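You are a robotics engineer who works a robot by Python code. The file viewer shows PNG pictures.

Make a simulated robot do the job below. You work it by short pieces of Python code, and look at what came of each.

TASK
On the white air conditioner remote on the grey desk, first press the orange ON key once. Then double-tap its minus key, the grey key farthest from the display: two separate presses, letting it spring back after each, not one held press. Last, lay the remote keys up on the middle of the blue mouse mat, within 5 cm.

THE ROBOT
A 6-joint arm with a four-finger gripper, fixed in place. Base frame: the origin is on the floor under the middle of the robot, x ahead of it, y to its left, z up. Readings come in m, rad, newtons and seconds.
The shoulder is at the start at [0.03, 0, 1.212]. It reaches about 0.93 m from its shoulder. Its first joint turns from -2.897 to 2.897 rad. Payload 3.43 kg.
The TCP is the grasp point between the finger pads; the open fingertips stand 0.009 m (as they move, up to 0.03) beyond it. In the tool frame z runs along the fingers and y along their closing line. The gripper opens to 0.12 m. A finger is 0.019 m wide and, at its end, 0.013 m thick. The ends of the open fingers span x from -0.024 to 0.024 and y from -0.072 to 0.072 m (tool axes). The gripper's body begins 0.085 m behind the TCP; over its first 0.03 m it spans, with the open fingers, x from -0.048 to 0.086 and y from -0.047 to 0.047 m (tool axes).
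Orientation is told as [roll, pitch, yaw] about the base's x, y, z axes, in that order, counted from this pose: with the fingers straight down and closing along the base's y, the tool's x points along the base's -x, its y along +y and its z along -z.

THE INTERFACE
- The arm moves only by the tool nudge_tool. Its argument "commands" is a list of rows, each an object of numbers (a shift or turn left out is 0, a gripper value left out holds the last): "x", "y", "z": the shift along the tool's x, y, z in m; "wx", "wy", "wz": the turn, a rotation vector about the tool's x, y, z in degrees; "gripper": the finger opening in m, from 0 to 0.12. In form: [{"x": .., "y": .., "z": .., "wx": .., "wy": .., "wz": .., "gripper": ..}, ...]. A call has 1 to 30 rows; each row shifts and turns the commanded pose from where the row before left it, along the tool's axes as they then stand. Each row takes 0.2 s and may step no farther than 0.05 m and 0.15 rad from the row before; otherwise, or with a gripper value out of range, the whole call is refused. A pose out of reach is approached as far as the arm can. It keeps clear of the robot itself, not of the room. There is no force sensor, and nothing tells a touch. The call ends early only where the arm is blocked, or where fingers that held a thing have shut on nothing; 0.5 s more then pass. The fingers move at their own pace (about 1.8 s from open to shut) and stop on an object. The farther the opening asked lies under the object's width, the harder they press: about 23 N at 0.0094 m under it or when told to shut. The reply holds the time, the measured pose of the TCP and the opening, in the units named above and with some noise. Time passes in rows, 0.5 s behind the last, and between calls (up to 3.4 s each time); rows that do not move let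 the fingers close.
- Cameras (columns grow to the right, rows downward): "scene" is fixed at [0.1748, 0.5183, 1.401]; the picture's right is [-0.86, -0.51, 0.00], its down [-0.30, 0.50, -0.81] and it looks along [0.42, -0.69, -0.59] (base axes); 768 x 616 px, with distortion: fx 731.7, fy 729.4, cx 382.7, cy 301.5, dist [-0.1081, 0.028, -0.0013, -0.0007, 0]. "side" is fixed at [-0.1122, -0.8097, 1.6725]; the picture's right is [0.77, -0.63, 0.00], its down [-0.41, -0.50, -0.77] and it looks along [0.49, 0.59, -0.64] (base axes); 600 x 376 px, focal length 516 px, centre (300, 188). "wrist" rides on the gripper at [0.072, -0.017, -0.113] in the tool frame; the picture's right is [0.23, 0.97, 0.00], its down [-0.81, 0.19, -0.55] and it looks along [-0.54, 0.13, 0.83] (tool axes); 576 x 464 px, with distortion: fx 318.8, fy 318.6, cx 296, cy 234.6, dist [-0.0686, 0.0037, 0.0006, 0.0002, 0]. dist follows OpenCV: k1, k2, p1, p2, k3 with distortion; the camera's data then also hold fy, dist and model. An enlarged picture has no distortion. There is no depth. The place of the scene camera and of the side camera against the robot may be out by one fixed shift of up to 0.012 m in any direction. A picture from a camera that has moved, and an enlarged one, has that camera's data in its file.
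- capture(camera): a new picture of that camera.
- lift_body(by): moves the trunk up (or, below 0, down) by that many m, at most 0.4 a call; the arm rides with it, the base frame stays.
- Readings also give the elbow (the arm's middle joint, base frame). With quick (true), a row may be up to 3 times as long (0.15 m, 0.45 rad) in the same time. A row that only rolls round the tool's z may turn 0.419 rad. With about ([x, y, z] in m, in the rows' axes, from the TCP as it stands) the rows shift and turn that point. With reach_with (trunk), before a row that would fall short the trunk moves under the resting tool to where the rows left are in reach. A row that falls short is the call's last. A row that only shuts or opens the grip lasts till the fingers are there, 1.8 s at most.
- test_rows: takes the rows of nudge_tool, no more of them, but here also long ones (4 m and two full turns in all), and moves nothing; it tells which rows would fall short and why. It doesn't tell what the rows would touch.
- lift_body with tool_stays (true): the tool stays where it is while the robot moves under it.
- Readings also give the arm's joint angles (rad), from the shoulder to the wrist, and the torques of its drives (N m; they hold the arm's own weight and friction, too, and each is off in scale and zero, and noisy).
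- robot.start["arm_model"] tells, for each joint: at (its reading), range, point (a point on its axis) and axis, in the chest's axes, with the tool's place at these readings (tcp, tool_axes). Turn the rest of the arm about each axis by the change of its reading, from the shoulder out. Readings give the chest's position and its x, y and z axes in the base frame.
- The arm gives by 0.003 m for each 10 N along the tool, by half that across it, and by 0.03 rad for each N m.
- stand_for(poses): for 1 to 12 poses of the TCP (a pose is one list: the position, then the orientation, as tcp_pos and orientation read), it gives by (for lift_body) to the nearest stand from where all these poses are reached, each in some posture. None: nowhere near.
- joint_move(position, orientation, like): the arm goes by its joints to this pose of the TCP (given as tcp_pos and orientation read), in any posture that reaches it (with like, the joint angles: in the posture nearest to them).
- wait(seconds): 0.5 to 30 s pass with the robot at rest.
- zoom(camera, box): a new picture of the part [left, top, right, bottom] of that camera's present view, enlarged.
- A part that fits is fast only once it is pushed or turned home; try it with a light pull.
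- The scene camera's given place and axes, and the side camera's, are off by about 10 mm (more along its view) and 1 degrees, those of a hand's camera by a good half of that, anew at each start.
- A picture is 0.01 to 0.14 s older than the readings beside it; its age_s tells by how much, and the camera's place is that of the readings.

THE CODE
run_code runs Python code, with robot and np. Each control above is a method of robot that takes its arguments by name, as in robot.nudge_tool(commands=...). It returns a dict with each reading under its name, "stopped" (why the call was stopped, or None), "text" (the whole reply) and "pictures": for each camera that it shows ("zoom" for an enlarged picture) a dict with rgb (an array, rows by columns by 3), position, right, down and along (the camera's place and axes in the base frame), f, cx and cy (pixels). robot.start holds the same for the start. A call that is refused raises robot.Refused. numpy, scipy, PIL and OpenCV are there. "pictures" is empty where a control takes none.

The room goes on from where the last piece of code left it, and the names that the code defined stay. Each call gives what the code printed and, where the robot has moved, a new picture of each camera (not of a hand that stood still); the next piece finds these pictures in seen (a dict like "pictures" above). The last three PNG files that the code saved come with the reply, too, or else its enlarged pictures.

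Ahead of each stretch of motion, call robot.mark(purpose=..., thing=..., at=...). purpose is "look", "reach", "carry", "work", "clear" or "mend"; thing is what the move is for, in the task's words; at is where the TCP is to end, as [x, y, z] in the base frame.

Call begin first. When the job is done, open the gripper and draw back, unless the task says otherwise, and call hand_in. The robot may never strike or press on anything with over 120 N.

Request:
begin()

```text
The code runs in /workdir/runs/start0.
t: 0.0
tcp_pos: [0.4072, -0.2716, 1.0248]
orientation: [0.0, -0.001, -0.001]
opening: 0.1196
joint angles: [0.621, 0.562, 0.0, 1.848, 0.0, 0.731, -0.621]
joint torques: [-0.98, -18.56, -0.03, -6.58, -0.1, 0.05, 0.06]
elbow: [0.2084, -0.1276, 1.4899]
trunk travel left (down, up): [-0.123, 0.317]
chest position: [0.0007, 0.0003, 1.2102]
chest axes: [[1.0, 0.0, 0.0], [0.0, 1.0, 0.0], [0.0, 0.0, 1.0]]
at 0 s; pictures: scene, wrist, side
```

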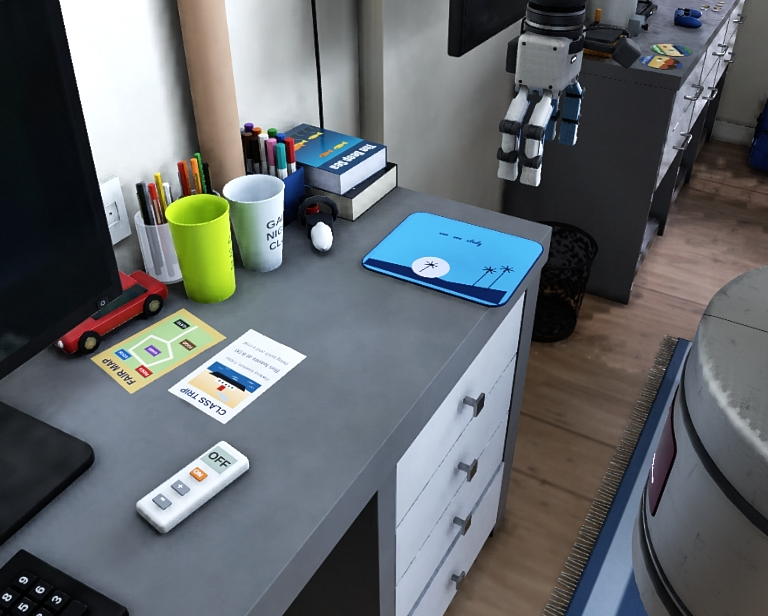

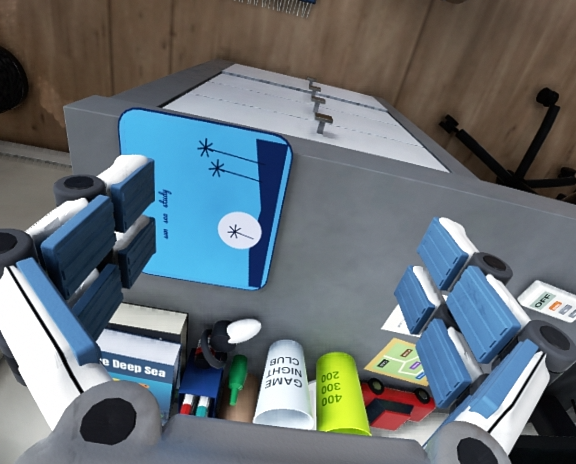

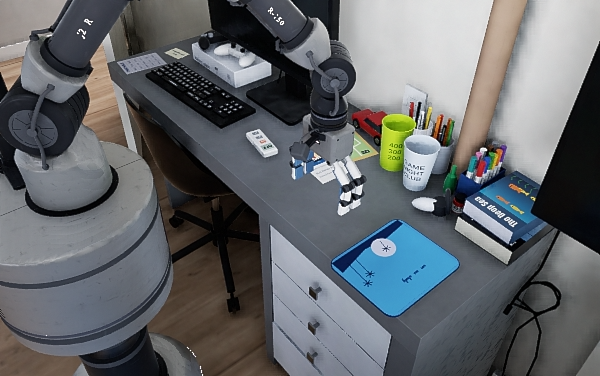

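```python
import cv2, json
from PIL import Image
S=robot.start
print(S.keys())
print(S['arm_model'])
for k,p in S['pictures'].items():
    print(k,{a:b for a,b in p.items() if a!='rgb'})
z1=robot.zoom(camera='scene',box=[125,425,265,545])['pictures']['zoom']
z2=robot.zoom(camera='side',box=[225,115,295,170])['pictures']['zoom']
z3=robot.zoom(camera='scene',box=[470,20,620,200])['pictures']['zoom']
for z in (z1,z2,z3): print({a:b for a,b in z.items() if a!='rgb'}, z['rgb'].shape)
```

```text
dict_keys(['stopped', 'text', 't', 'tcp_pos', 'orientation', 'opening', 'joint angles', 'joint torques', 'elbow', 'trunk travel left (down, up)', 'chest position', 'chest axes', 'pictures', 'arm_model'])
{'at': [0.62046, 0.56235, 0.0, 1.8483, 0.0, 0.73094, -0.62046], 'range': [[-2.86234, 2.86234], [-1.46608, 2.05949], [0.0, 0.0], [0.03491, 2.56563], [-2.86234, 2.86234], [-2.00713, 2.00713], [-3.00197, 3.00197]], 'point': [[0.03, 0.0, -0.1638], [0.03, 0.0, 0.0], [0.076, -0.0329, 0.0897], [0.2089, -0.1278, 0.2794], [0.288, -0.1844, 0.2263], [0.4086, -0.2706, 0.0611], [0.4085, -0.2705, -0.0089]], 'axis': [[0.0, 0.0, -1.0], [0.5815, 0.8136, 0.0], [0.0, 0.0, 0.0], [0.5815, 0.8136, 0.0], [0.5431, -0.3881, -0.7446], [0.5814, 0.8136, 0.0], [-0.0001, 0.0, -1.0]], 'slides': [False, False, False, False, False, False, False], 'tcp': [0.4085, -0.2705, -0.1869], 'tool_axes': [[-1.0, 0.0, 0.0001], [0.0, 1.0, 0.0], [-0.0001, 0.0, -1.0]]}
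scene {'position': array([0.1748, 0.5183, 1.401 ]), 'right': array([-0.8582, -0.5133,  0.    ]), 'down': array([-0.3013,  0.5036, -0.8097]), 'along': array([ 0.4156, -0.6949, -0.5869]), 'f': 731.7, 'cx': 382.7, 'cy': 301.5, 'fy': 729.4, 'dist': array([-0.1081,  0.028 , -0.0013, -0.0007,  0.    ]), 'model': 'radial', 'age_s': 0.043}
wrist {'position': array([ 0.3368, -0.2879,  1.1374]), 'right': array([-2.293e-01,  9.733e-01, -3.000e-04]), 'down': array([0.812 , 0.1914, 0.5515]), 'along': array([ 0.5368,  0.1262, -0.8342]), 'f': 318.8, 'cx': 296.0, 'cy': 234.6, 'fy': 318.6, 'dist': array([-0.0686,  0.0037,  0.0006,  0.0002,  0.    ]), 'model': 'radial', 'age_s': 0.025}
side {'position': array([-0.1122, -0.8097,  1.6725]), 'right': array([ 0.7738, -0.6335,  0.    ]), 'down': array([-0.4059, -0.4958, -0.7677]), 'along': array([ 0.4864,  0.594 , -0.6408]), 'f': 516.5, 'cx': 300.0, 'cy': 188.0, 'age_s': 0.053}
{'position': array([0.1748, 0.5183, 1.401 ]), 'right': array([-0.8582, -0.5133,  0.    ]), 'down': array([-0.3013,  0.5036, -0.8097]), 'along': array([ 0.4156, -0.6949, -0.5869]), 'f': 3562.6, 'cx': 1315.5, 'cy': -607.2, 'age_s': 0.043} (614, 768, 3)
{'position': array([-0.1122, -0.8097,  1.6725]), 'right': array([ 0.7738, -0.6335,  0.    ]), 'down': array([-0.4059, -0.4958, -0.7677]), 'along': array([ 0.4864,  0.594 , -0.6408]), 'f': 3531.2, 'cx': 573.5, 'cy': 499.1, 'age_s': 0.053} (376, 600, 3)
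{'position': array([0.1748, 0.5183, 1.401 ]), 'right': array([-0.8582, -0.5133,  0.    ]), 'down': array([-0.3013,  0.5036, -0.8097]), 'along': array([ 0.4156, -0.6949, -0.5869]), 'f': 2396.1, 'cx': -158.9, 'cy': 948.9, 'age_s': 0.043} (614, 768, 3)
at 0 s; pictures: 002_zoom.png, 003_zoom.png, 004_zoom.png
```

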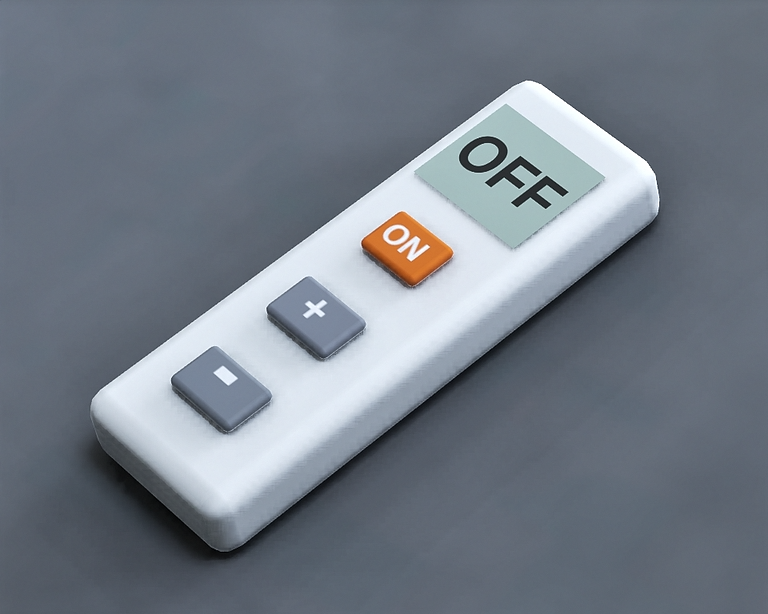

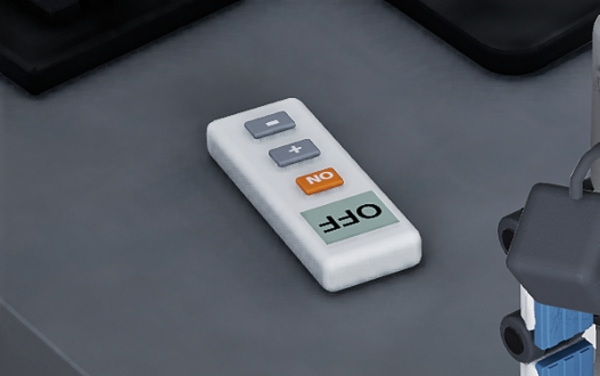

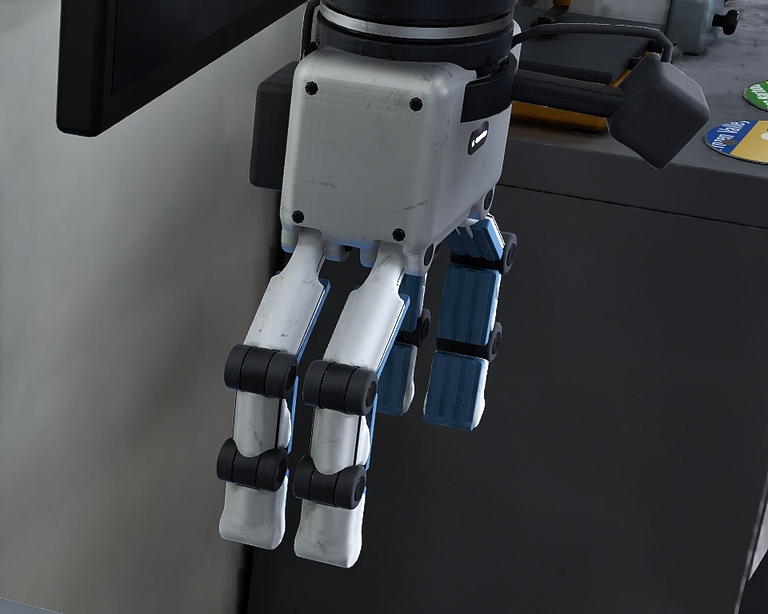

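```python
from scipy.spatial.transform import Rotation as Rot
def ray(p,uv):
    fy=p.get('fy',p['f'])
    K=np.array([[p['f'],0,p['cx']],[0,fy,p['cy']],[0,0,1.]])
    d=p.get('dist',None)
    if d is None: d=np.zeros(5)
    x,y=cv2.undistortPointsIter(np.array([[uv]],float),K,np.array(d,float),None,None,(3,100,1e-9))[0,0]
    v=x*np.array(p['right'])+y*np.array(p['down'])+np.array(p['along'])
    return np.array(p['position'],float),v/np.linalg.norm(v)
def tri(*obs):
    A=np.zeros((3,3));b=np.zeros(3);rs=[]
    for p,uv in obs:
        o,v=ray(p,uv);M=np.eye(3)-np.outer(v,v);A+=M;b+=M@o;rs.append((o,M))
    X=np.linalg.solve(A,b)
    return X,[round(float(np.linalg.norm(M@(X-o))),4) for o,M in rs]
def onz(p,uv,z):
    o,v=ray(p,uv);return o+v*(z-o[2])/v[2]
def proj(p,X):
    X=np.atleast_2d(X)-p['position']
    c=np.stack([X@p['right'],X@p['down'],X@p['along']],1)
    fy=p.get('fy',p['f'])
    K=np.array([[p['f'],0,p['cx']],[0,fy,p['cy']],[0,0,1.]])
    d=p.get('dist',None)
    if d is None: d=np.zeros(5)
    return cv2.projectPoints(c,np.zeros(3),np.zeros(3),K,np.array(d,float))[0][:,0]
np.set_printoptions(precision=4,suppress=True)
for n,a,b in [('on',(407,245),(319,179)),('plus',(316,312),(294,151)),('minus',(221,384),(270,123)),
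  ('d1',(506,104),(371,190)),('d2',(605,177),(300,212)),('d3',(512,250),(327,245)),('d4',(414,173),(400,221))]:
    print(n,tri((z1,a),(z2,b)))
for n,a,b in [('d1',(506,104),(400,221)),('d2',(605,177),(327,245)),('d3',(512,250),(300,212)),('d4',(414,173),(371,190))]:
    print(n,tri((z1,a),(z2,b)))
m1=robot.zoom(camera='scene',box=[350,180,560,340])['pictures']['zoom']
m2=robot.zoom(camera='side',box=[310,210,480,325])['pictures']['zoom']
m3=robot.zoom(camera='wrist',box=[60,90,330,310])['pictures']['zoom']
```

```text
on (array([0.5786, 0.1976, 0.8341]), [0.0037, 0.0037])
plus (array([0.582 , 0.2201, 0.8348]), [0.0036, 0.0036])
minus (array([0.5856, 0.2428, 0.8353]), [0.0032, 0.0032])
d1 (array([0.5805, 0.1644, 0.8447]), [0.0027, 0.0027])
d2 (array([0.549 , 0.1698, 0.8452]), [0.0032, 0.0032])
d3 (array([0.5691, 0.1783, 0.817 ]), [0.0055, 0.0055])
d4 (array([0.6021, 0.1726, 0.8169]), [0.0047, 0.0047])
d1 (array([0.5894, 0.156 , 0.8308]), [0.0038, 0.0038])
d2 (array([0.5569, 0.1615, 0.8311]), [0.0046, 0.0046])
d3 (array([0.5608, 0.1863, 0.8317]), [0.004, 0.004])
d4 (array([0.5928, 0.1808, 0.8313]), [0.0036, 0.0036])
at 0 s; pictures: 005_zoom.png, 006_zoom.png, 007_zoom.png
```

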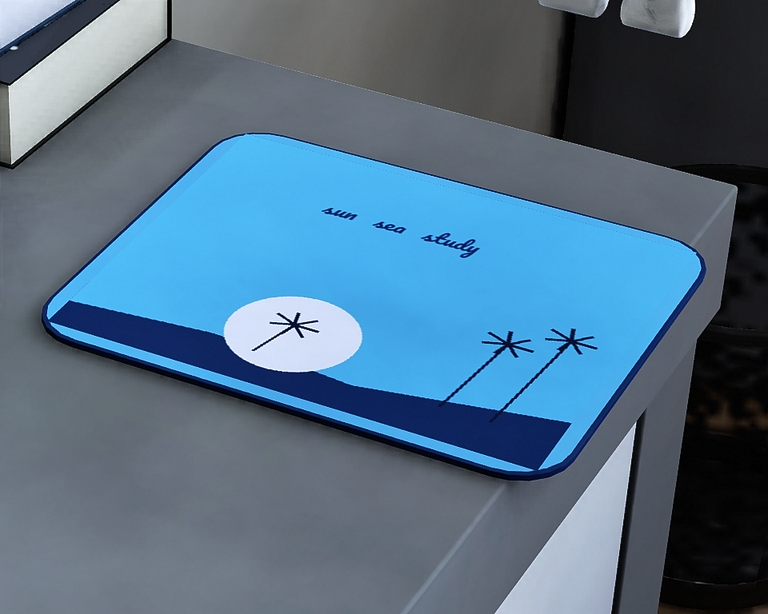

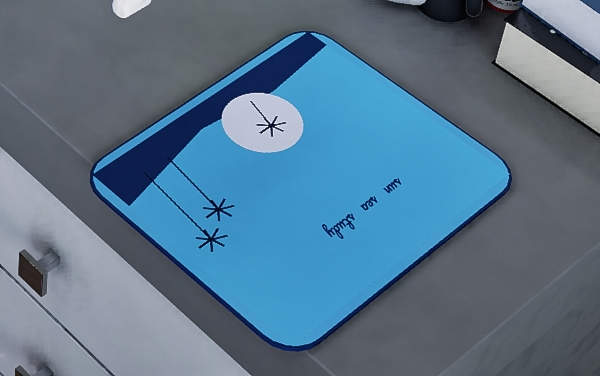

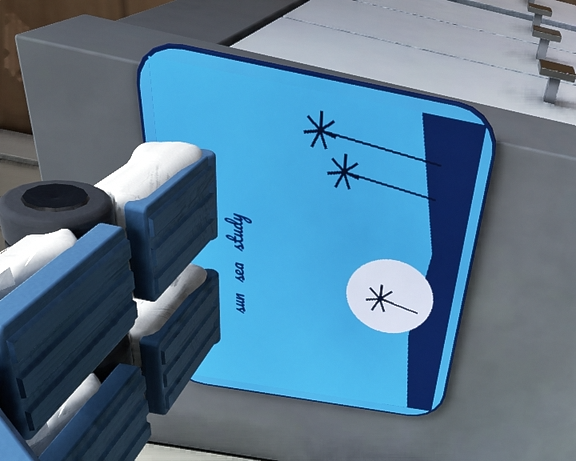

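```python
pts=[('sun',(294,324),(271,126),(380,298)),('palm1',(507,344),(218,209),(343,172)),('palm2',(571,341),(210,239),(320,130)),
('c1',(538,469),(94,177),(486,126)),('c2',(571,423),(130,206),(423,113)),('c3',(69,300),(327,44),(407,408)),('c4',(50,323),(309,32),(431,410))]
for n,a,b,c in pts:
    print(n,tri((m1,a),(m2,b)),tri((m1,a),(m2,b),(m3,c)))
w1=robot.zoom(camera='wrist',box=[380,195,576,355])['pictures']['zoom']
w2=robot.zoom(camera='side',box=[270,110,400,225])['pictures']['zoom']
w3=robot.zoom(camera='side',box=[180,0,400,170])['pictures']['zoom']
```

```text
sun (array([ 0.5722, -0.2968,  0.8061]), [0.0088, 0.0088]) (array([ 0.5701, -0.3041,  0.8044]), [0.0122, 0.0093, 0.0105])
palm1 (array([ 0.4902, -0.3272,  0.8061]), [0.01, 0.01]) (array([ 0.4882, -0.3344,  0.8063]), [0.0125, 0.0107, 0.0094])
palm2 (array([ 0.4683, -0.3422,  0.8062]), [0.0105, 0.0105]) (array([ 0.4664, -0.3488,  0.8069]), [0.0126, 0.0111, 0.0086])
c1 (array([ 0.4445, -0.2541,  0.8069]), [0.0101, 0.0101]) (array([ 0.4439, -0.2623,  0.8056]), [0.0118, 0.0121, 0.0097])
c2 (array([ 0.4459, -0.2886,  0.8068]), [0.0101, 0.0101]) (array([ 0.4447, -0.2963,  0.8064]), [0.0119, 0.0116, 0.0094])
c3 (array([ 0.6627, -0.2659,  0.8065]), [0.0068, 0.0068]) (array([ 0.6615, -0.2732,  0.8032]), [0.0105, 0.0084, 0.0111])
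c4 (array([ 0.6616, -0.2485,  0.8059]), [0.0061, 0.0061]) (array([ 0.6607, -0.2559,  0.8022]), [0.0098, 0.0083, 0.0113])
at 0 s; pictures: 008_zoom.png, 009_zoom.png, 010_zoom.png
```

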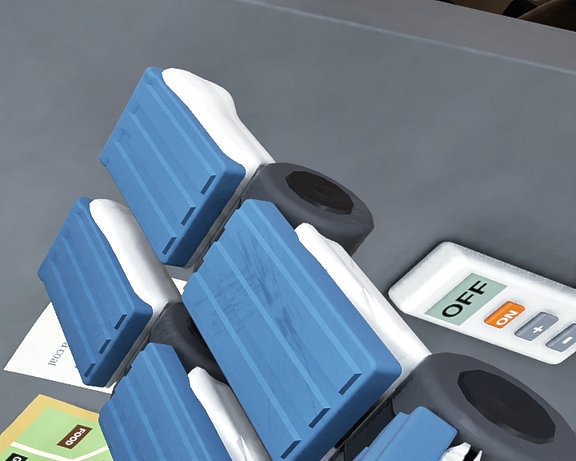

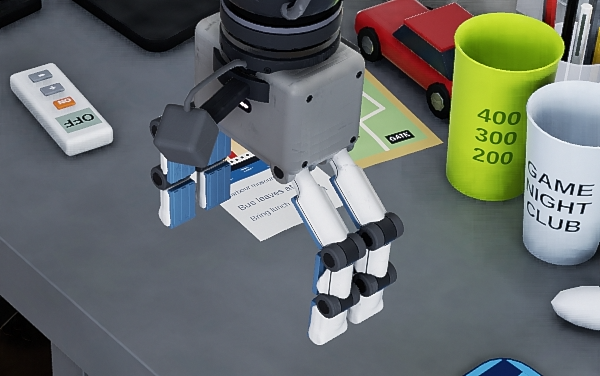

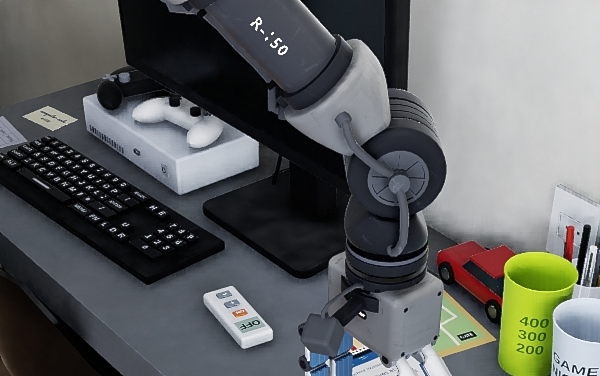

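```python
R0=np.diag([-1.,1,-1])
def Rof(o): return Rot.from_euler('xyz',o).as_matrix()@R0
def oof(R): return Rot.from_matrix(R@R0.T).as_euler('xyz')
rs=[robot.capture(camera='side') for i in range(6)]
for r in rs: print(r['text'][:200].replace('\n',' | '))
sc=S['pictures']['scene']; sd=S['pictures']['side']
print('monitor base corner',onz(sc,(92,455),0.82),onz(w3,(300,275),0.82),onz(w3,(203,208),0.82))
print('keyboard corner',onz(sc,(22,550),0.825),onz(sc,(128,610),0.825))
# monitor right edge: vertical line
for uv in [(57,0),(121,290)]:
    o,v=ray(sc,uv); 
    o2,v2=ray(w3,(407,50))
    t=np.linalg.solve(np.c_[v[:2],-v2[:2]],(o2-o)[:2]); print(o+t[0]*v)
print('cups',tri((sc,(197,210)),(sd,(398,122))),tri((sc,(254,188)),(sd,(423,144))))
print('keys w wrist',tri((z1,(407,245)),(z2,(319,179)),(w1,(506,317))),tri((z1,(316,312)),(z2,(294,151)),(w1,(538,328))))
for uv in [(85,400),(226,524),(665,172),(524,74)]: print(onz(z1,uv,0.83))
```

```text
taken
taken
taken
taken
taken
taken
monitor base corner [0.7083 0.2297 0.82  ] [0.7017 0.2319 0.82  ] [0.7036 0.4665 0.82  ]
keyboard corner [0.6679 0.3513 0.825 ] [0.5373 0.3408 0.825 ]
[0.7576 0.1011 1.2525]
[0.7606 0.1043 0.9411]
cups (array([ 0.8175, -0.0811,  0.9372]), [0.0009, 0.0009]) (array([ 0.8026, -0.1808,  0.9284]), [0.0018, 0.0018])
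keys w wrist (array([0.585 , 0.1924, 0.8203]), [0.0068, 0.0141, 0.0149]) (array([0.5885, 0.2153, 0.8206]), [0.0069, 0.0141, 0.0149])
[0.6135 0.2557 0.83  ]
[0.5688 0.2626 0.83  ]
[0.5533 0.1513 0.83  ]
[0.5972 0.1453 0.83  ]
at 0 s; pictures: none, as the robot has not moved
```

```python
cmdP=np.array([0.408,-0.271,1.025]); cmdR=Rof([0,0,0])
log=[]
def rows_from(poses,P=None,R=None):
    P=cmdP.copy() if P is None else P; R=cmdR.copy() if R is None else R
    rows=[]
    for p,r,g in poses:
        d=R.T@(p-P); w=np.degrees(Rot.from_matrix(R.T@r).as_rotvec())
        row=dict(x=float(d[0]),y=float(d[1]),z=float(d[2]),wx=float(w[0]),wy=float(w[1]),wz=float(w[2]))
        if g is not None: row['gripper']=float(g)
        rows.append(row);P=p;R=r
    return rows
def seg(P0,Ra,P1,Rb,n,g=None,ease=True):
    w=Rot.from_matrix(Ra.T@Rb).as_rotvec();out=[]
    for i in range(1,n+1):
        s=i/n
        if ease: s=0.5-0.5*np.cos(np.pi*s)
        out.append((P0+(np.array(P1)-P0)*s,Ra@Rot.from_rotvec(w*s).as_matrix(),g))
    return out
def run(poses,**kw):
    global cmdP,cmdR
    r=robot.nudge_tool(commands=rows_from(poses),**kw)
    cmdP,cmdR=poses[-1][0].copy(),poses[-1][1].copy()
    log.append((cmdP.copy(),cmdR.copy(),r))
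    print(r['text']);print('stopped',r['stopped'],'cmd',cmdP,oof(cmdR))
    return r
yaw=np.radians(82)
Ron=Rof([0,0,yaw])@Rot.from_euler('y',5,degrees=True).as_matrix()
P1=np.array([0.579,0.176,0.945])
path=seg(cmdP,cmdR,P1,Ron,18,g=0.0)
print(robot.test_rows(commands=rows_from(path))['text'])
robot.mark(purpose='reach',thing='orange ON key of the remote',at=P1.tolist())
r=run(path)
```

```text
every row is in reach
t: 4.2
tcp_pos: [0.5799, 0.1776, 0.9442]
orientation: [0.001, 0.09, 1.43]
opening: 0.0
joint angles: [-0.346, 0.988, 0.0, 1.288, -0.103, 0.911, -1.019]
joint torques: [-0.7, -24.91, -0.47, -7.21, -0.25, 0.12, 0.12]
elbow: [0.3251, 0.1069, 1.3746]
joints allow a turn about the tool's z of: [4.014, -1.92]
trunk travel left (down, up): [-0.123, 0.317]
chest position: [0.0007, 0.0004, 1.2102]
chest axes: [[1.0, 0.0, 0.0], [0.0, 1.0, 0.0], [0.0, 0.0, 1.0]]
stopped None cmd [0.579 0.176 0.945] [-0.      0.0873  1.4312]
at 4 s; pictures: scene, wrist, side
```

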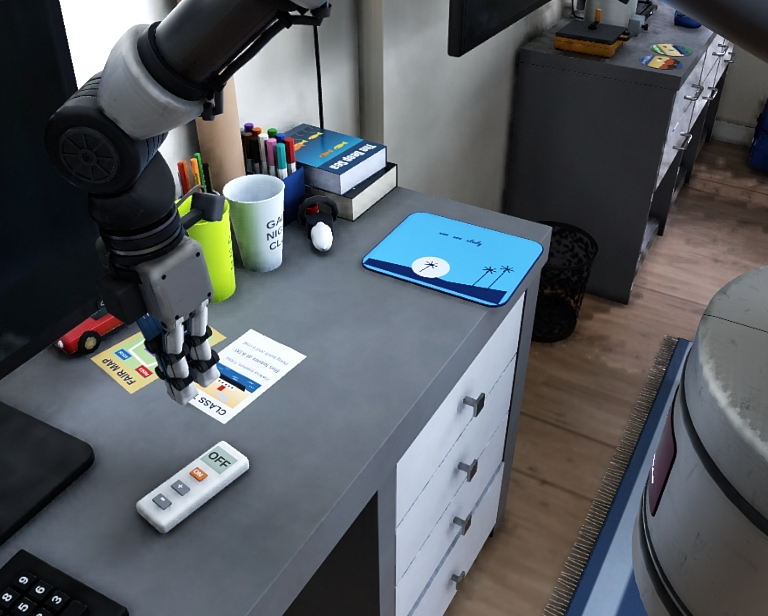

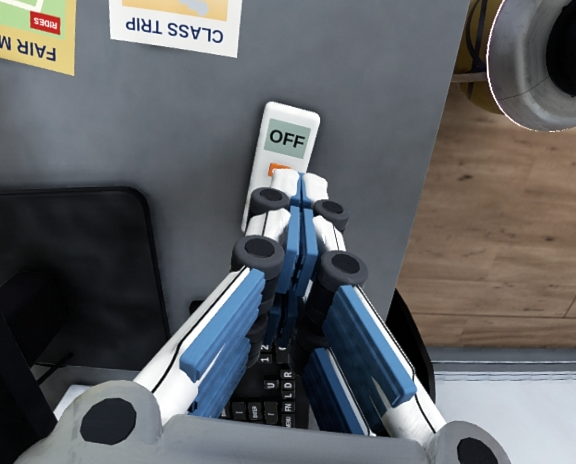

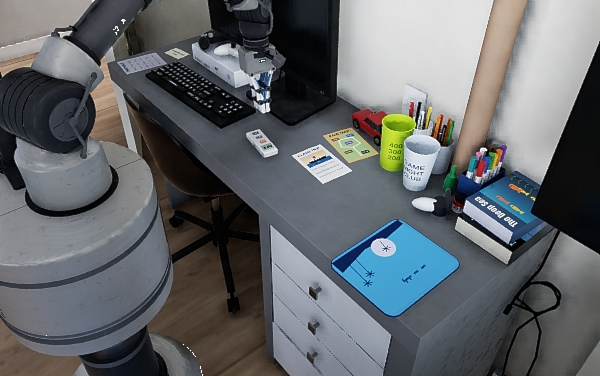

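```python
seen1=dict(seen)
a1=robot.zoom(camera='scene',box=[125,320,255,424])['pictures']['zoom']
a2=robot.zoom(camera='side',box=[210,65,310,128])['pictures']['zoom']
a3=robot.zoom(camera='wrist',box=[215,90,375,220])['pictures']['zoom']
for z in (a1,a2,a3): print({a:b for a,b in z.items() if a!='rgb'}, z['rgb'].shape)
```

```text
{'position': array([0.1748, 0.5183, 1.401 ]), 'right': array([-0.8582, -0.5133,  0.    ]), 'down': array([-0.3013,  0.5036, -0.8097]), 'along': array([ 0.4156, -0.6949, -0.5869]), 'f': 4202.2, 'cx': 1503.7, 'cy': -105.6, 'age_s': 0.042} (614, 768, 3)
{'position': array([-0.1122, -0.8097,  1.6725]), 'right': array([ 0.7738, -0.6335,  0.    ]), 'down': array([-0.4059, -0.4958, -0.7677]), 'along': array([ 0.4864,  0.594 , -0.6408]), 'f': 3082.8, 'cx': 538.7, 'cy': 734.1, 'age_s': 0.053} (376, 600, 3)
{'position': array([0.5875, 0.1142, 1.0625]), 'right': array([-0.9956, -0.0904,  0.0224]), 'down': array([-0.0689,  0.8767,  0.4762]), 'along': array([-0.0626,  0.4726, -0.8791]), 'f': 1104.3, 'cx': 291.4, 'cy': 511.3, 'age_s': 0.024} (461, 576, 3)
at 4 s; pictures: 020_zoom.png, 021_zoom.png, 022_zoom.png
```

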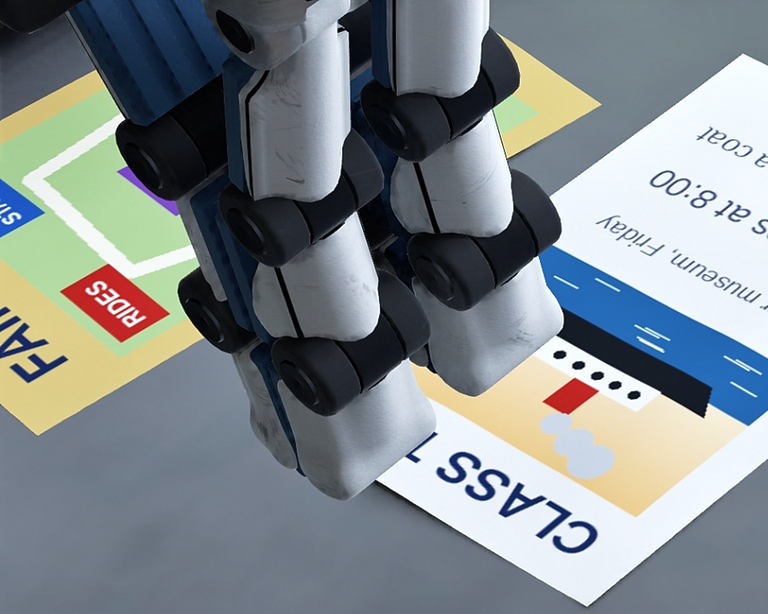

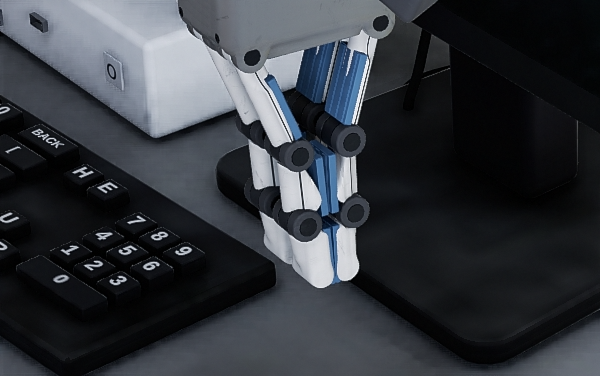

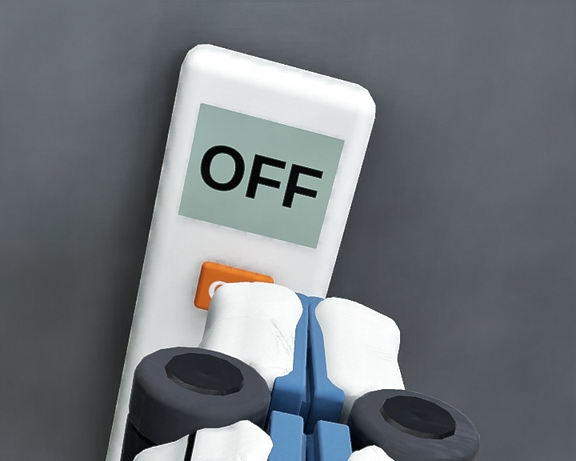

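```python
b1=robot.zoom(camera='scene',box=[80,225,330,425])['pictures']['zoom']
b2=robot.zoom(camera='side',box=[280,120,390,190])['pictures']['zoom']
b3=robot.zoom(camera='wrist',box=[20,0,260,192])['pictures']['zoom']
```

```text
at 4 s; pictures: 023_zoom.png, 024_zoom.png, 025_zoom.png
```

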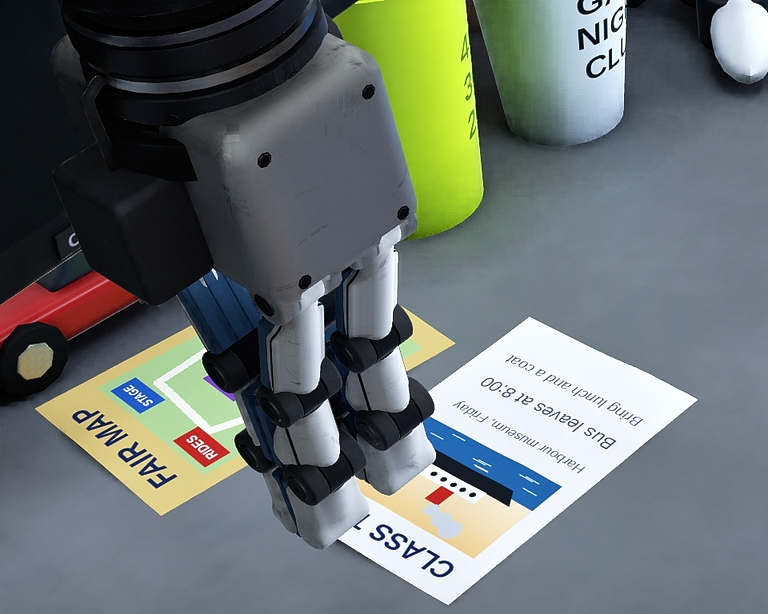

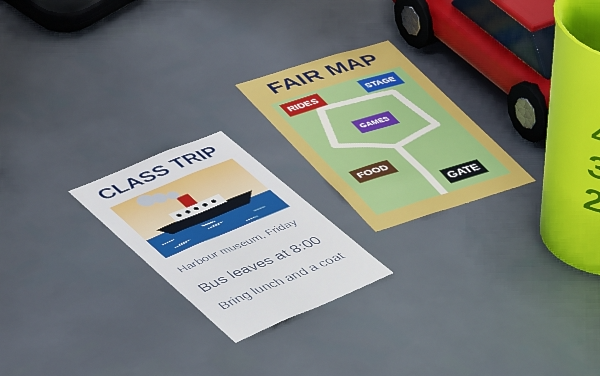

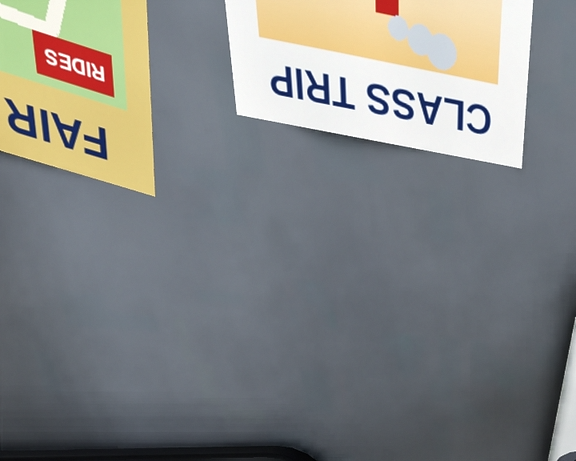

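```python
from scipy.optimize import least_squares
def camR(p): return np.stack([p['right'],p['down'],p['along']],1)
w0=S['pictures']['wrist']; wB=seen1['wrist']
Rm=Rot.from_matrix(R0.T@camR(w0)).as_matrix(); tm=np.array([0.072,-0.017,-0.113])
def toolpose(p):
    R=Rot.from_matrix(camR(p)@Rm.T).as_matrix(); return p['position']-R@tm,R
for p in (w0,m3,w1,wB,a3,b3):
    P,R=toolpose(p);print(P,oof(R))
poses={0:toolpose(w0),1:toolpose(wB)}
# observations: (name, camera, pose id, picture, uv, sigma px)
W=[];T=[]
def addw(n,*ob):
    for c,k,p,uv in ob: W.append((n,c,k,p,uv))
for n,a,b,c in pts: addw(n,('sc',0,m1,a),('sd',0,m2,b),('wr',0,m3,c))
addw('on',('sc',0,z1,(407,243)),('sd',0,z2,(319,178)),('wr',0,w1,(506,317)))
addw('plus',('sc',0,z1,(316,312)),('sd',0,z2,(294,150)),('wr',0,w1,(539,328)))
addw('minus',('sc',0,z1,(220,384)),('sd',0,z2,(270,122)))
addw('d1',('sc',0,z1,(506,104)),('sd',0,z2,(400,221)),('wr',1,a3,(201,103)),('wr',0,w1,(425,315)))
addw('d2',('sc',0,z1,(605,177)),('sd',0,z2,(327,245)),('wr',1,a3,(345,140)),('wr',0,w1,(472,273)))
addw('d3',('sc',0,z1,(512,250)),('sd',0,z2,(300,212)),('wr',1,a3,(317,248)),('wr',0,w1,(507,286)))
addw('d4',('sc',0,z1,(414,173)),('sd',0,z2,(371,190)),('wr',1,a3,(178,214)),('wr',0,w1,(459,326)))
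addw('p1',('sc',1,b1,(449,604)),('sd',1,b2,(69,191)),('wr',1,b3,(522,168)))
addw('p2',('sd',1,b2,(222,131)),('wr',1,b3,(237,114)),('sc',0,sc,(168,390.5)))
addw('p3',('sc',1,b1,(697,399)),('sd',1,b2,(236,342)))
addw('p4',('sc',1,b1,(529,317)),('sd',1,b2,(393,273)))
addw('f1',('sc',1,b1,(161,515)),('sd',1,b2,(235,84)),('wr',1,b3,(155,196)))
addw('f2',('sc',1,b1,(35,409)),('sd',1,b2,(388,41)))
addw('f3',('sc',1,b1,(455,343)),('sd',1,b2,(377,231)))
addw('rides',('sc',1,b1,(201,447)),('sd',1,b2,(303,105)),('wr',1,b3,(74,65)))
def addt(n,sg,c,k,p,uv): T.append((n,np.array(sg+(1,)),c,k,p,uv))
addt('dist',(1,1),'sd',1,a2,(308,226));addt('dist',(1,-1),'sd',1,a2,(355,211))
addt('mid',(1,1),'sd',1,a2,(299,156));addt('mid',(1,-1),'sd',1,a2,(351,139))
addt('base',(1,1),'sd',1,a2,(253,57));addt('base',(1,-1),'sd',1,a2,(380,22))
addt('dist',(1,-1),'wr',1,a3,(204,374));addt('dist',(1,1),'wr',1,a3,(419,413))
addt('mid',(1,-1),'wr',1,wB,(258,247));addt('mid',(1,1),'wr',1,wB,(344,263))
addt('base',(1,-1),'wr',1,wB,(107,420))
addt('dist',(-1,1),'sc',1,a1,(291,381));addt('dist',(-1,-1),'sc',1,a1,(199,314))
addt('mid',(-1,1),'sc',1,a1,(240,232));addt('mid',(-1,-1),'sc',1,a1,(141,165));addt('base',(-1,1),'sc',1,a1,(233,32))
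addt('base',(1,1),'sc',0,z3,(428,257));addt('base',(1,-1),'sc',0,z3,(488,202));addt('base',(1,-1),'sd',0,w2,(281,174))
addt('s_up',(-1,1),'sc',0,z3,(311,88));addt('s_up',(1,1),'sc',0,z3,(416,104));addt('s_lo',(-1,1),'sc',0,z3,(298,217));addt('s_lo',(1,1),'sc',0,z3,(399,234))
addt('s_up',(-1,1),'sc',1,b1,(264,160));addt('s_up',(1,1),'sc',1,b1,(369,91));addt('s_lo',(-1,1),'sc',1,b1,(305,282));addt('s_lo',(1,1),'sc',1,b1,(403,213))
addt('s_up',(1,-1),'sd',0,w2,(308,100));addt('s_up',(-1,-1),'sd',0,w2,(359,73));addt('s_lo',(1,-1),'sd',0,w2,(307,164));addt('s_lo',(-1,-1),'sd',0,w2,(356,137))
addt('tip',(1,0),'sd',1,a2,(336,283));addt('tip',(1,0),'wr',1,a3,(311,296));addt('tip',(-1,0),'sc',1,a1,(299,472))
Tinit={'dist':[.025,.011,-.005],'mid':[.025,.012,-.035],'base':[.03,.028,-.075],'s_up':[.022,.035,-.13],'s_lo':[.022,.035,-.085],'tip':[.023,0,.028]}
def fit(verbose=True):
    wn=sorted({w[0] for w in W}); tn=sorted({t[0] for t in T}); ks=sorted(poses)
    def nrm(p,uv):
        o,v=ray(p,uv); c=np.linalg.solve(camR(p),v); return c[:2]/c[2]
    Wn=[nrm(w[3],w[4]) for w in W]; Tn=[nrm(t[4],t[5]) for t in T]
    X0=[tri(*[(w[3],w[4]) for w in W if w[0]==n])[0] for n in wn]
    x0=np.r_[np.zeros(18+6*len(ks)),np.ravel(X0),np.ravel([Tinit[n] for n in tn])]
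    def unpack(x):
        ps={k:(poses[k][0]+x[18+6*i:21+6*i],Rot.from_rotvec(x[21+6*i:24+6*i]).as_matrix()@poses[k][1]) for i,k in enumerate(ks)}
        cams={}
        for k in ks:
            cams['sc',k]=(sc['position']+x[0:3],Rot.from_rotvec(x[3:6]).as_matrix()@camR(sc))
            cams['sd',k]=(sd['position']+x[6:9],Rot.from_rotvec(x[9:12]).as_matrix()@camR(sd))
            P,R=ps[k]; cams['wr',k]=(P+R@(tm+x[12:15]),R@Rot.from_rotvec(x[15:18]).as_matrix()@Rm)
        o=18+6*len(ks)
        Xw=dict(zip(wn,x[o:o+3*len(wn)].reshape(-1,3))); Xt=dict(zip(tn,x[o+3*len(wn):].reshape(-1,3)))
        return ps,cams,Xw,Xt
    def res(x):
        ps,cams,Xw,Xt=unpack(x);r=[]
        for (n,c,k,p,uv),m in zip(W,Wn):
            o,R=cams[c,k];q=R.T@(Xw[n]-o);r+=list((q[:2]/q[2]-m)*p['f']/1.0)
        for (n,sg,c,k,p,uv),m in zip(T,Tn):
            o,R=cams[c,k];q=R.T@(ps[k][0]+ps[k][1]@(Xt[n]*sg)-o);r+=list((q[:2]/q[2]-m)*p['f']/(3. if n=='tip' else 1.5))
        r+=list(x[:18]/np.repeat([.012,.015,.012,.015,.005,.009],3))
        r+=list(x[18:18+6*len(ks)]/np.tile(np.repeat([.0007,.002],3),len(ks)))
        r.append(Xt['tip'][1]/.001)
        return np.array(r)
    s=least_squares(res,x0,loss='soft_l1',x_scale=0.01)
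    ps,cams,Xw,Xt=unpack(s.x);r=res(s.x)
    if verbose:
        print('rms',np.sqrt(np.mean(r**2)));print(s.x[:18+6*len(ks)].reshape(-1,6))
        for i,o in enumerate(W+T):
            e=r[2*i:2*i+2]
            if np.linalg.norm(e)>2: print('big',o[0],o[1],o[2],e)
        for n in Xw: print(n,Xw[n])
        for n in Xt: print(n,Xt[n])
    return s.x,ps,cams,Xw,Xt
xs,ps,cams,Xw,Xt=fit()
```

```text
[ 0.4088 -0.2709  1.0244] [0. 0. 0.]
[ 0.4088 -0.2709  1.0244] [0. 0. 0.]
[ 0.4088 -0.2709  1.0244] [0. 0. 0.]
[0.579  0.1775 0.9435] [0.002  0.0905 1.431 ]
[0.579  0.1775 0.9435] [0.002  0.0905 1.431 ]
[0.579  0.1775 0.9435] [0.002  0.0905 1.431 ]
rms 0.5621654911772767
[[-0.0183  0.0091  0.0012  0.008  -0.0003 -0.0063]
 [ 0.005  -0.0085 -0.0079 -0.0134  0.0008  0.0013]
 [ 0.0056  0.0032 -0.0008  0.0041  0.0056  0.0093]
 [ 0.0001 -0.     -0.0001 -0.0004  0.0002  0.0006]
 [-0.0001  0.      0.0001  0.     -0.0001 -0.0017]]
big dist [-1 -1  1] sc [-0.479   2.4689]
c1 [ 0.4406 -0.2711  0.785 ]
c2 [ 0.4415 -0.3063  0.7851]
c3 [ 0.6626 -0.2838  0.7844]
c4 [ 0.6614 -0.266   0.7833]
d1 [0.5959 0.1464 0.7991]
d2 [0.5626 0.1519 0.7991]
d3 [0.567  0.1775 0.7987]
d4 [0.6002 0.1719 0.7986]
f1 [0.76   0.1244 0.7804]
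f2 [0.8581 0.1038 0.7793]
f3 [ 0.7297 -0.0225  0.7802]
minus [0.5942 0.2367 0.801 ]
on [0.5859 0.1892 0.8015]
p1 [0.6251 0.1042 0.7811]
p2 [0.7252 0.0958 0.7797]
p3 [ 0.6125 -0.045   0.7809]
p4 [ 0.712  -0.0534  0.7806]
palm1 [ 0.4864 -0.346   0.785 ]
palm2 [ 0.464  -0.3609  0.7853]
plus [0.5898 0.213  0.8014]
rides [0.7767 0.086  0.7803]
sun [ 0.5701 -0.315   0.7845]
base [ 0.0248  0.0308 -0.0912]
dist [ 0.0252  0.0118 -0.0077]
mid [ 0.025   0.0125 -0.041 ]
s_lo [ 0.0175  0.0436 -0.1013]
s_up [ 0.0177  0.0431 -0.1431]
tip [0.0239 0.     0.023 ]
at 4 s; pictures: none, as the robot has not moved
```

```python
ax=Xw['minus']-Xw['on'];ax[2]=0;ax/=np.linalg.norm(ax);yaw=np.arctan2(ax[1],ax[0]);print(np.degrees(yaw))
Ron=Rof([0,0,yaw])@Rot.from_euler('y',5,degrees=True).as_matrix()
edge=np.array([-0.024,0,0.0235])
Ptouch=Xw['on']+ax*0.0065-Ron@edge
P2=Ptouch+[0,0,0.012]
print(Ptouch)
robot.mark(purpose='reach',thing='orange ON key of the remote',at=P2.tolist())
r=run(seg(cmdP,cmdR,P2,Ron,8))
c1=robot.zoom(camera='scene',box=[130,420,260,524])['pictures']['zoom']
c2=robot.zoom(camera='side',box=[215,100,310,160])['pictures']['zoom']
c3=robot.zoom(camera='wrist',box=[215,110,395,255])['pictures']['zoom']
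print(toolpose(c3)[0],oof(toolpose(c3)[1]))
```

```text
80.07753683651777
[0.5833 0.1741 0.827 ]
t: 6.2
tcp_pos: [0.5831, 0.1729, 0.8388]
orientation: [-0.003, 0.085, 1.395]
opening: 0.0
joint angles: [-0.337, 1.208, 0.0, 1.201, -0.108, 0.777, -0.979]
joint torques: [-1.34, -25.53, -0.77, -6.78, -0.25, 0.23, 0.09]
elbow: [0.3543, 0.1139, 1.3036]
joints allow a turn about the tool's z of: [4.014, -1.92]
trunk travel left (down, up): [-0.123, 0.317]
chest position: [0.0007, 0.0003, 1.2102]
chest axes: [[1.0, 0.0, 0.0], [0.0, 1.0, 0.0], [0.0, 0.0, 1.0]]
stopped None cmd [0.5833 0.1741 0.839 ] [0.     0.0873 1.3976]
[0.5826 0.1737 0.8398] [-0.0017  0.0844  1.3956]
at 6 s; pictures: scene, wrist, side, 027_zoom.png, 028_zoom.png, 029_zoom.png
```

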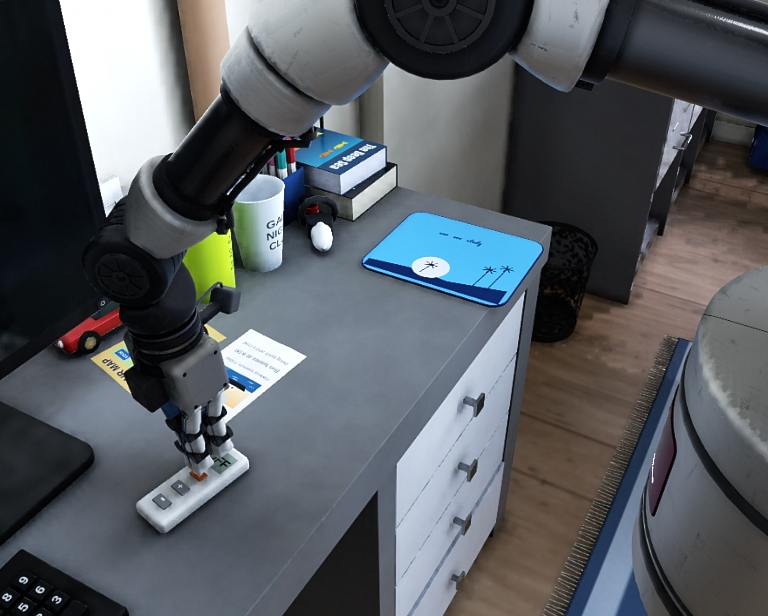

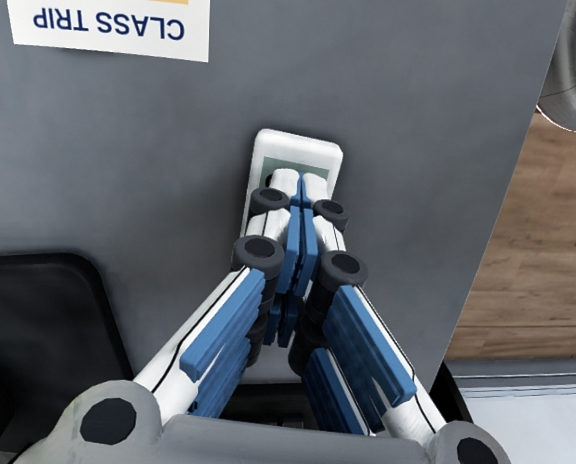

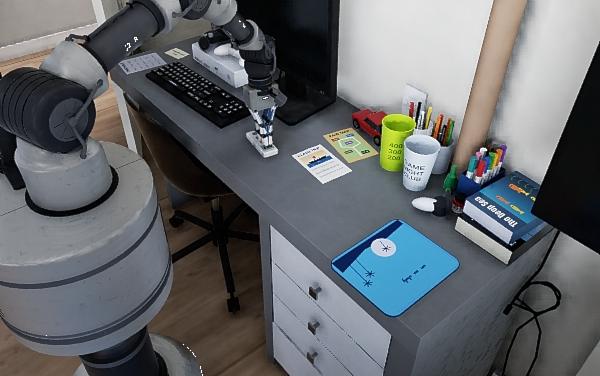

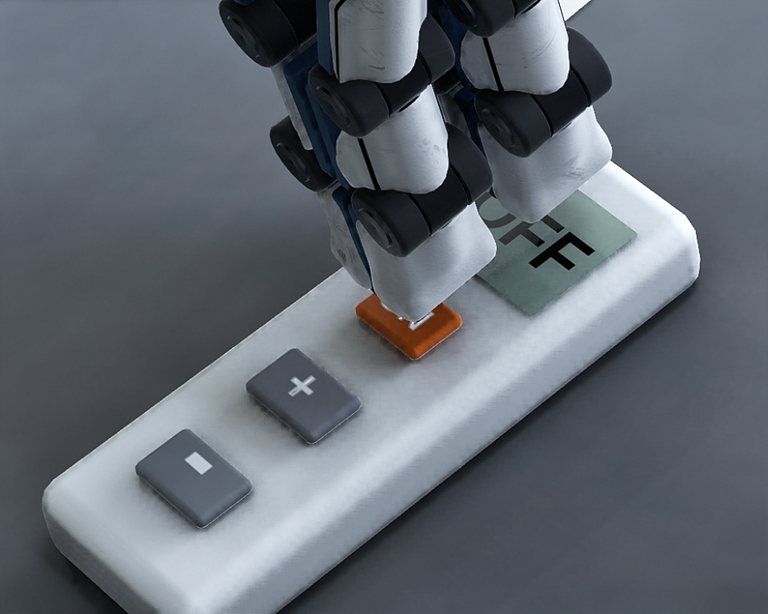

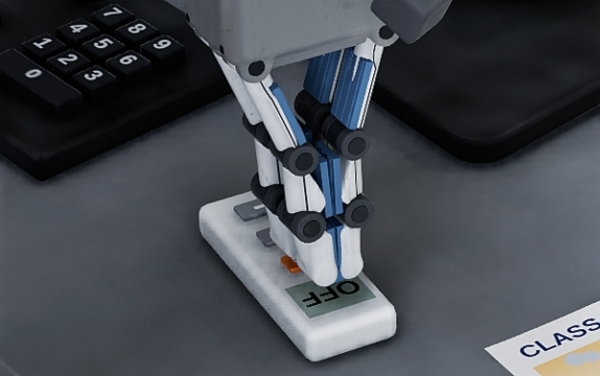

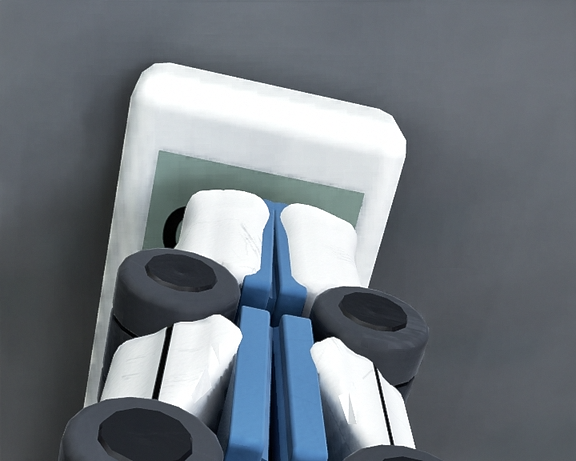

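```python
seen2=dict(seen); wC=seen2['wrist']
poses[2]=toolpose(wC)
addw('d1',('wr',2,c3,(160,150)));addw('d2',('wr',2,c3,(364,193)),('sc',2,c1,(637,234)),('sd',2,c2,(309,318)));addw('d3',('sc',2,c1,(528,316)),('sd',2,c2,(285,290)));addw('d1',('sd',2,c2,(376,296)))
addw('p1',('wr',2,wC,(208.3,61.7)));addw('p2',('wr',2,wC,(14,43)))
addt('dist',(1,1),'sd',2,c2,(311,228));addt('dist',(1,-1),'sd',2,c2,(360,213))
addt('mid',(1,1),'sd',2,c2,(303,160));addt('mid',(1,-1),'sd',2,c2,(356,144))
addt('base',(1,1),'sd',2,c2,(256,67));addt('base',(1,-1),'sd',2,c2,(385,32))
addt('dist',(1,-1),'wr',2,c3,(180,271));addt('dist',(1,1),'wr',2,c3,(373,311))
addt('dist',(-1,1),'sc',2,c1,(368,222));addt('dist',(-1,-1),'sc',2,c1,(286,157));addt('mid',(-1,1),'sc',2,c1,(325,100));addt('mid',(-1,-1),'sc',2,c1,(239,30))
addt('tip',(1,0),'sd',2,c2,(339,281));addt('tip',(1,0),'wr',2,c3,(277,203));addt('tip',(-1,0),'sc',2,c1,(372,293))
xs,ps,cams,Xw,Xt=fit()
def corr(p,c,k=0):
    o,R=cams[c,k];q=dict(p);q.update(position=o,right=R[:,0],down=R[:,1],along=R[:,2]);return q
P,R=ps[2];print('low edge',P+R@(Xt['tip']*[-1,0,1]))
for uv in [(402,211),(454,251),(412,281),(361,241)]: print('on corner',onz(corr(z1,'sc'),uv,Xw['on'][2]))
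for uv in [(217,346),(272,393),(227,425),(170,378)]: print('minus corner',onz(corr(z1,'sc'),uv,Xw['on'][2]))
```

```text
rms 0.6089776784925798
[[-0.0183  0.0088 -0.0001  0.0067 -0.0016 -0.0061]
 [ 0.0068 -0.0083 -0.0099 -0.0126 -0.0001  0.0025]
 [ 0.0058  0.0032 -0.0007  0.0047  0.004   0.0086]
 [ 0.0005  0.0001  0.0002  0.0002  0.0001  0.0008]
 [-0.0003 -0.0002  0.0005 -0.0005 -0.0008 -0.0021]
 [-0.0001  0.0001 -0.0011  0.0009  0.0002 -0.001 ]]
big d3 wr 1 [-2.1104  0.082 ]
big dist [1 1 1] wr [-0.5129  2.1292]
big dist [-1 -1  1] sc [-0.6244  2.7238]
c1 [ 0.4411 -0.2709  0.7861]
c2 [ 0.442  -0.306   0.7862]
c3 [ 0.6626 -0.2833  0.7858]
c4 [ 0.6615 -0.2656  0.7847]
d1 [0.5958 0.1462 0.8003]
d2 [0.5626 0.1517 0.8001]
d3 [0.5672 0.1772 0.7996]
d4 [0.6002 0.1717 0.7996]
f1 [0.7595 0.1243 0.7818]
f2 [0.8574 0.1038 0.7808]
f3 [ 0.7294 -0.0224  0.7816]
minus [0.594  0.2364 0.8021]
on [0.5858 0.189  0.8025]
p1 [0.625  0.1042 0.7823]
p2 [0.7248 0.0958 0.7812]
p3 [ 0.6125 -0.0449  0.7821]
p4 [ 0.7118 -0.0533  0.782 ]
palm1 [ 0.4868 -0.3456  0.7862]
palm2 [ 0.4645 -0.3605  0.7866]
plus [0.5897 0.2127 0.8025]
rides [0.7762 0.086  0.7818]
sun [ 0.5703 -0.3146  0.7859]
base [ 0.0248  0.0308 -0.0911]
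dist [ 0.0253  0.0118 -0.0078]
mid [ 0.0251  0.0125 -0.0413]
s_lo [ 0.0175  0.0435 -0.1012]
s_up [ 0.0177  0.043  -0.1428]
tip [0.0239 0.     0.0231]
low edge [0.5864 0.1954 0.8137]
on corner [0.5927 0.1828 0.8025]
on corner [0.5755 0.1855 0.8025]
on corner [0.5777 0.1962 0.8025]
on corner [0.5947 0.1935 0.8025]
minus corner [0.6012 0.2297 0.8025]
minus corner [0.5827 0.2328 0.8025]
minus corner [0.585  0.2434 0.8025]
minus corner [0.6037 0.2407 0.8025]
at 6 s; pictures: none, as the robot has not moved
```

```python
H=cmdP.copy()
robot.mark(purpose='work',thing='orange ON key of the remote',at=(H-[0,0,0.016]).tolist())
r=run([(H+[0,0,d],cmdR,None) for d in (-0.006,-0.012,-0.016,-0.016,-0.007,0.0)])
e1=robot.zoom(camera='scene',box=[130,420,260,524])['pictures']['zoom']
e2=robot.zoom(camera='side',box=[215,100,310,160])['pictures']['zoom']
```

```text
t: 7.9
tcp_pos: [0.5832, 0.173, 0.8393]
orientation: [-0.003, 0.085, 1.395]
opening: 0.0
joint angles: [-0.337, 1.206, 0.0, 1.201, -0.108, 0.777, -0.979]
joint torques: [-1.08, -25.22, -0.49, -6.85, -0.16, 0.27, 0.04]
elbow: [0.3543, 0.1139, 1.3036]
joints allow a turn about the tool's z of: [4.014, -1.92]
trunk travel left (down, up): [-0.123, 0.317]
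chest position: [0.0007, 0.0003, 1.2102]
chest axes: [[1.0, 0.0, 0.0], [0.0, 1.0, 0.0], [0.0, 0.0, 1.0]]
stopped None cmd [0.5833 0.1741 0.839 ] [0.     0.0873 1.3976]
at 8 s; pictures: scene, wrist, side, 032_zoom.png, 033_zoom.png
```

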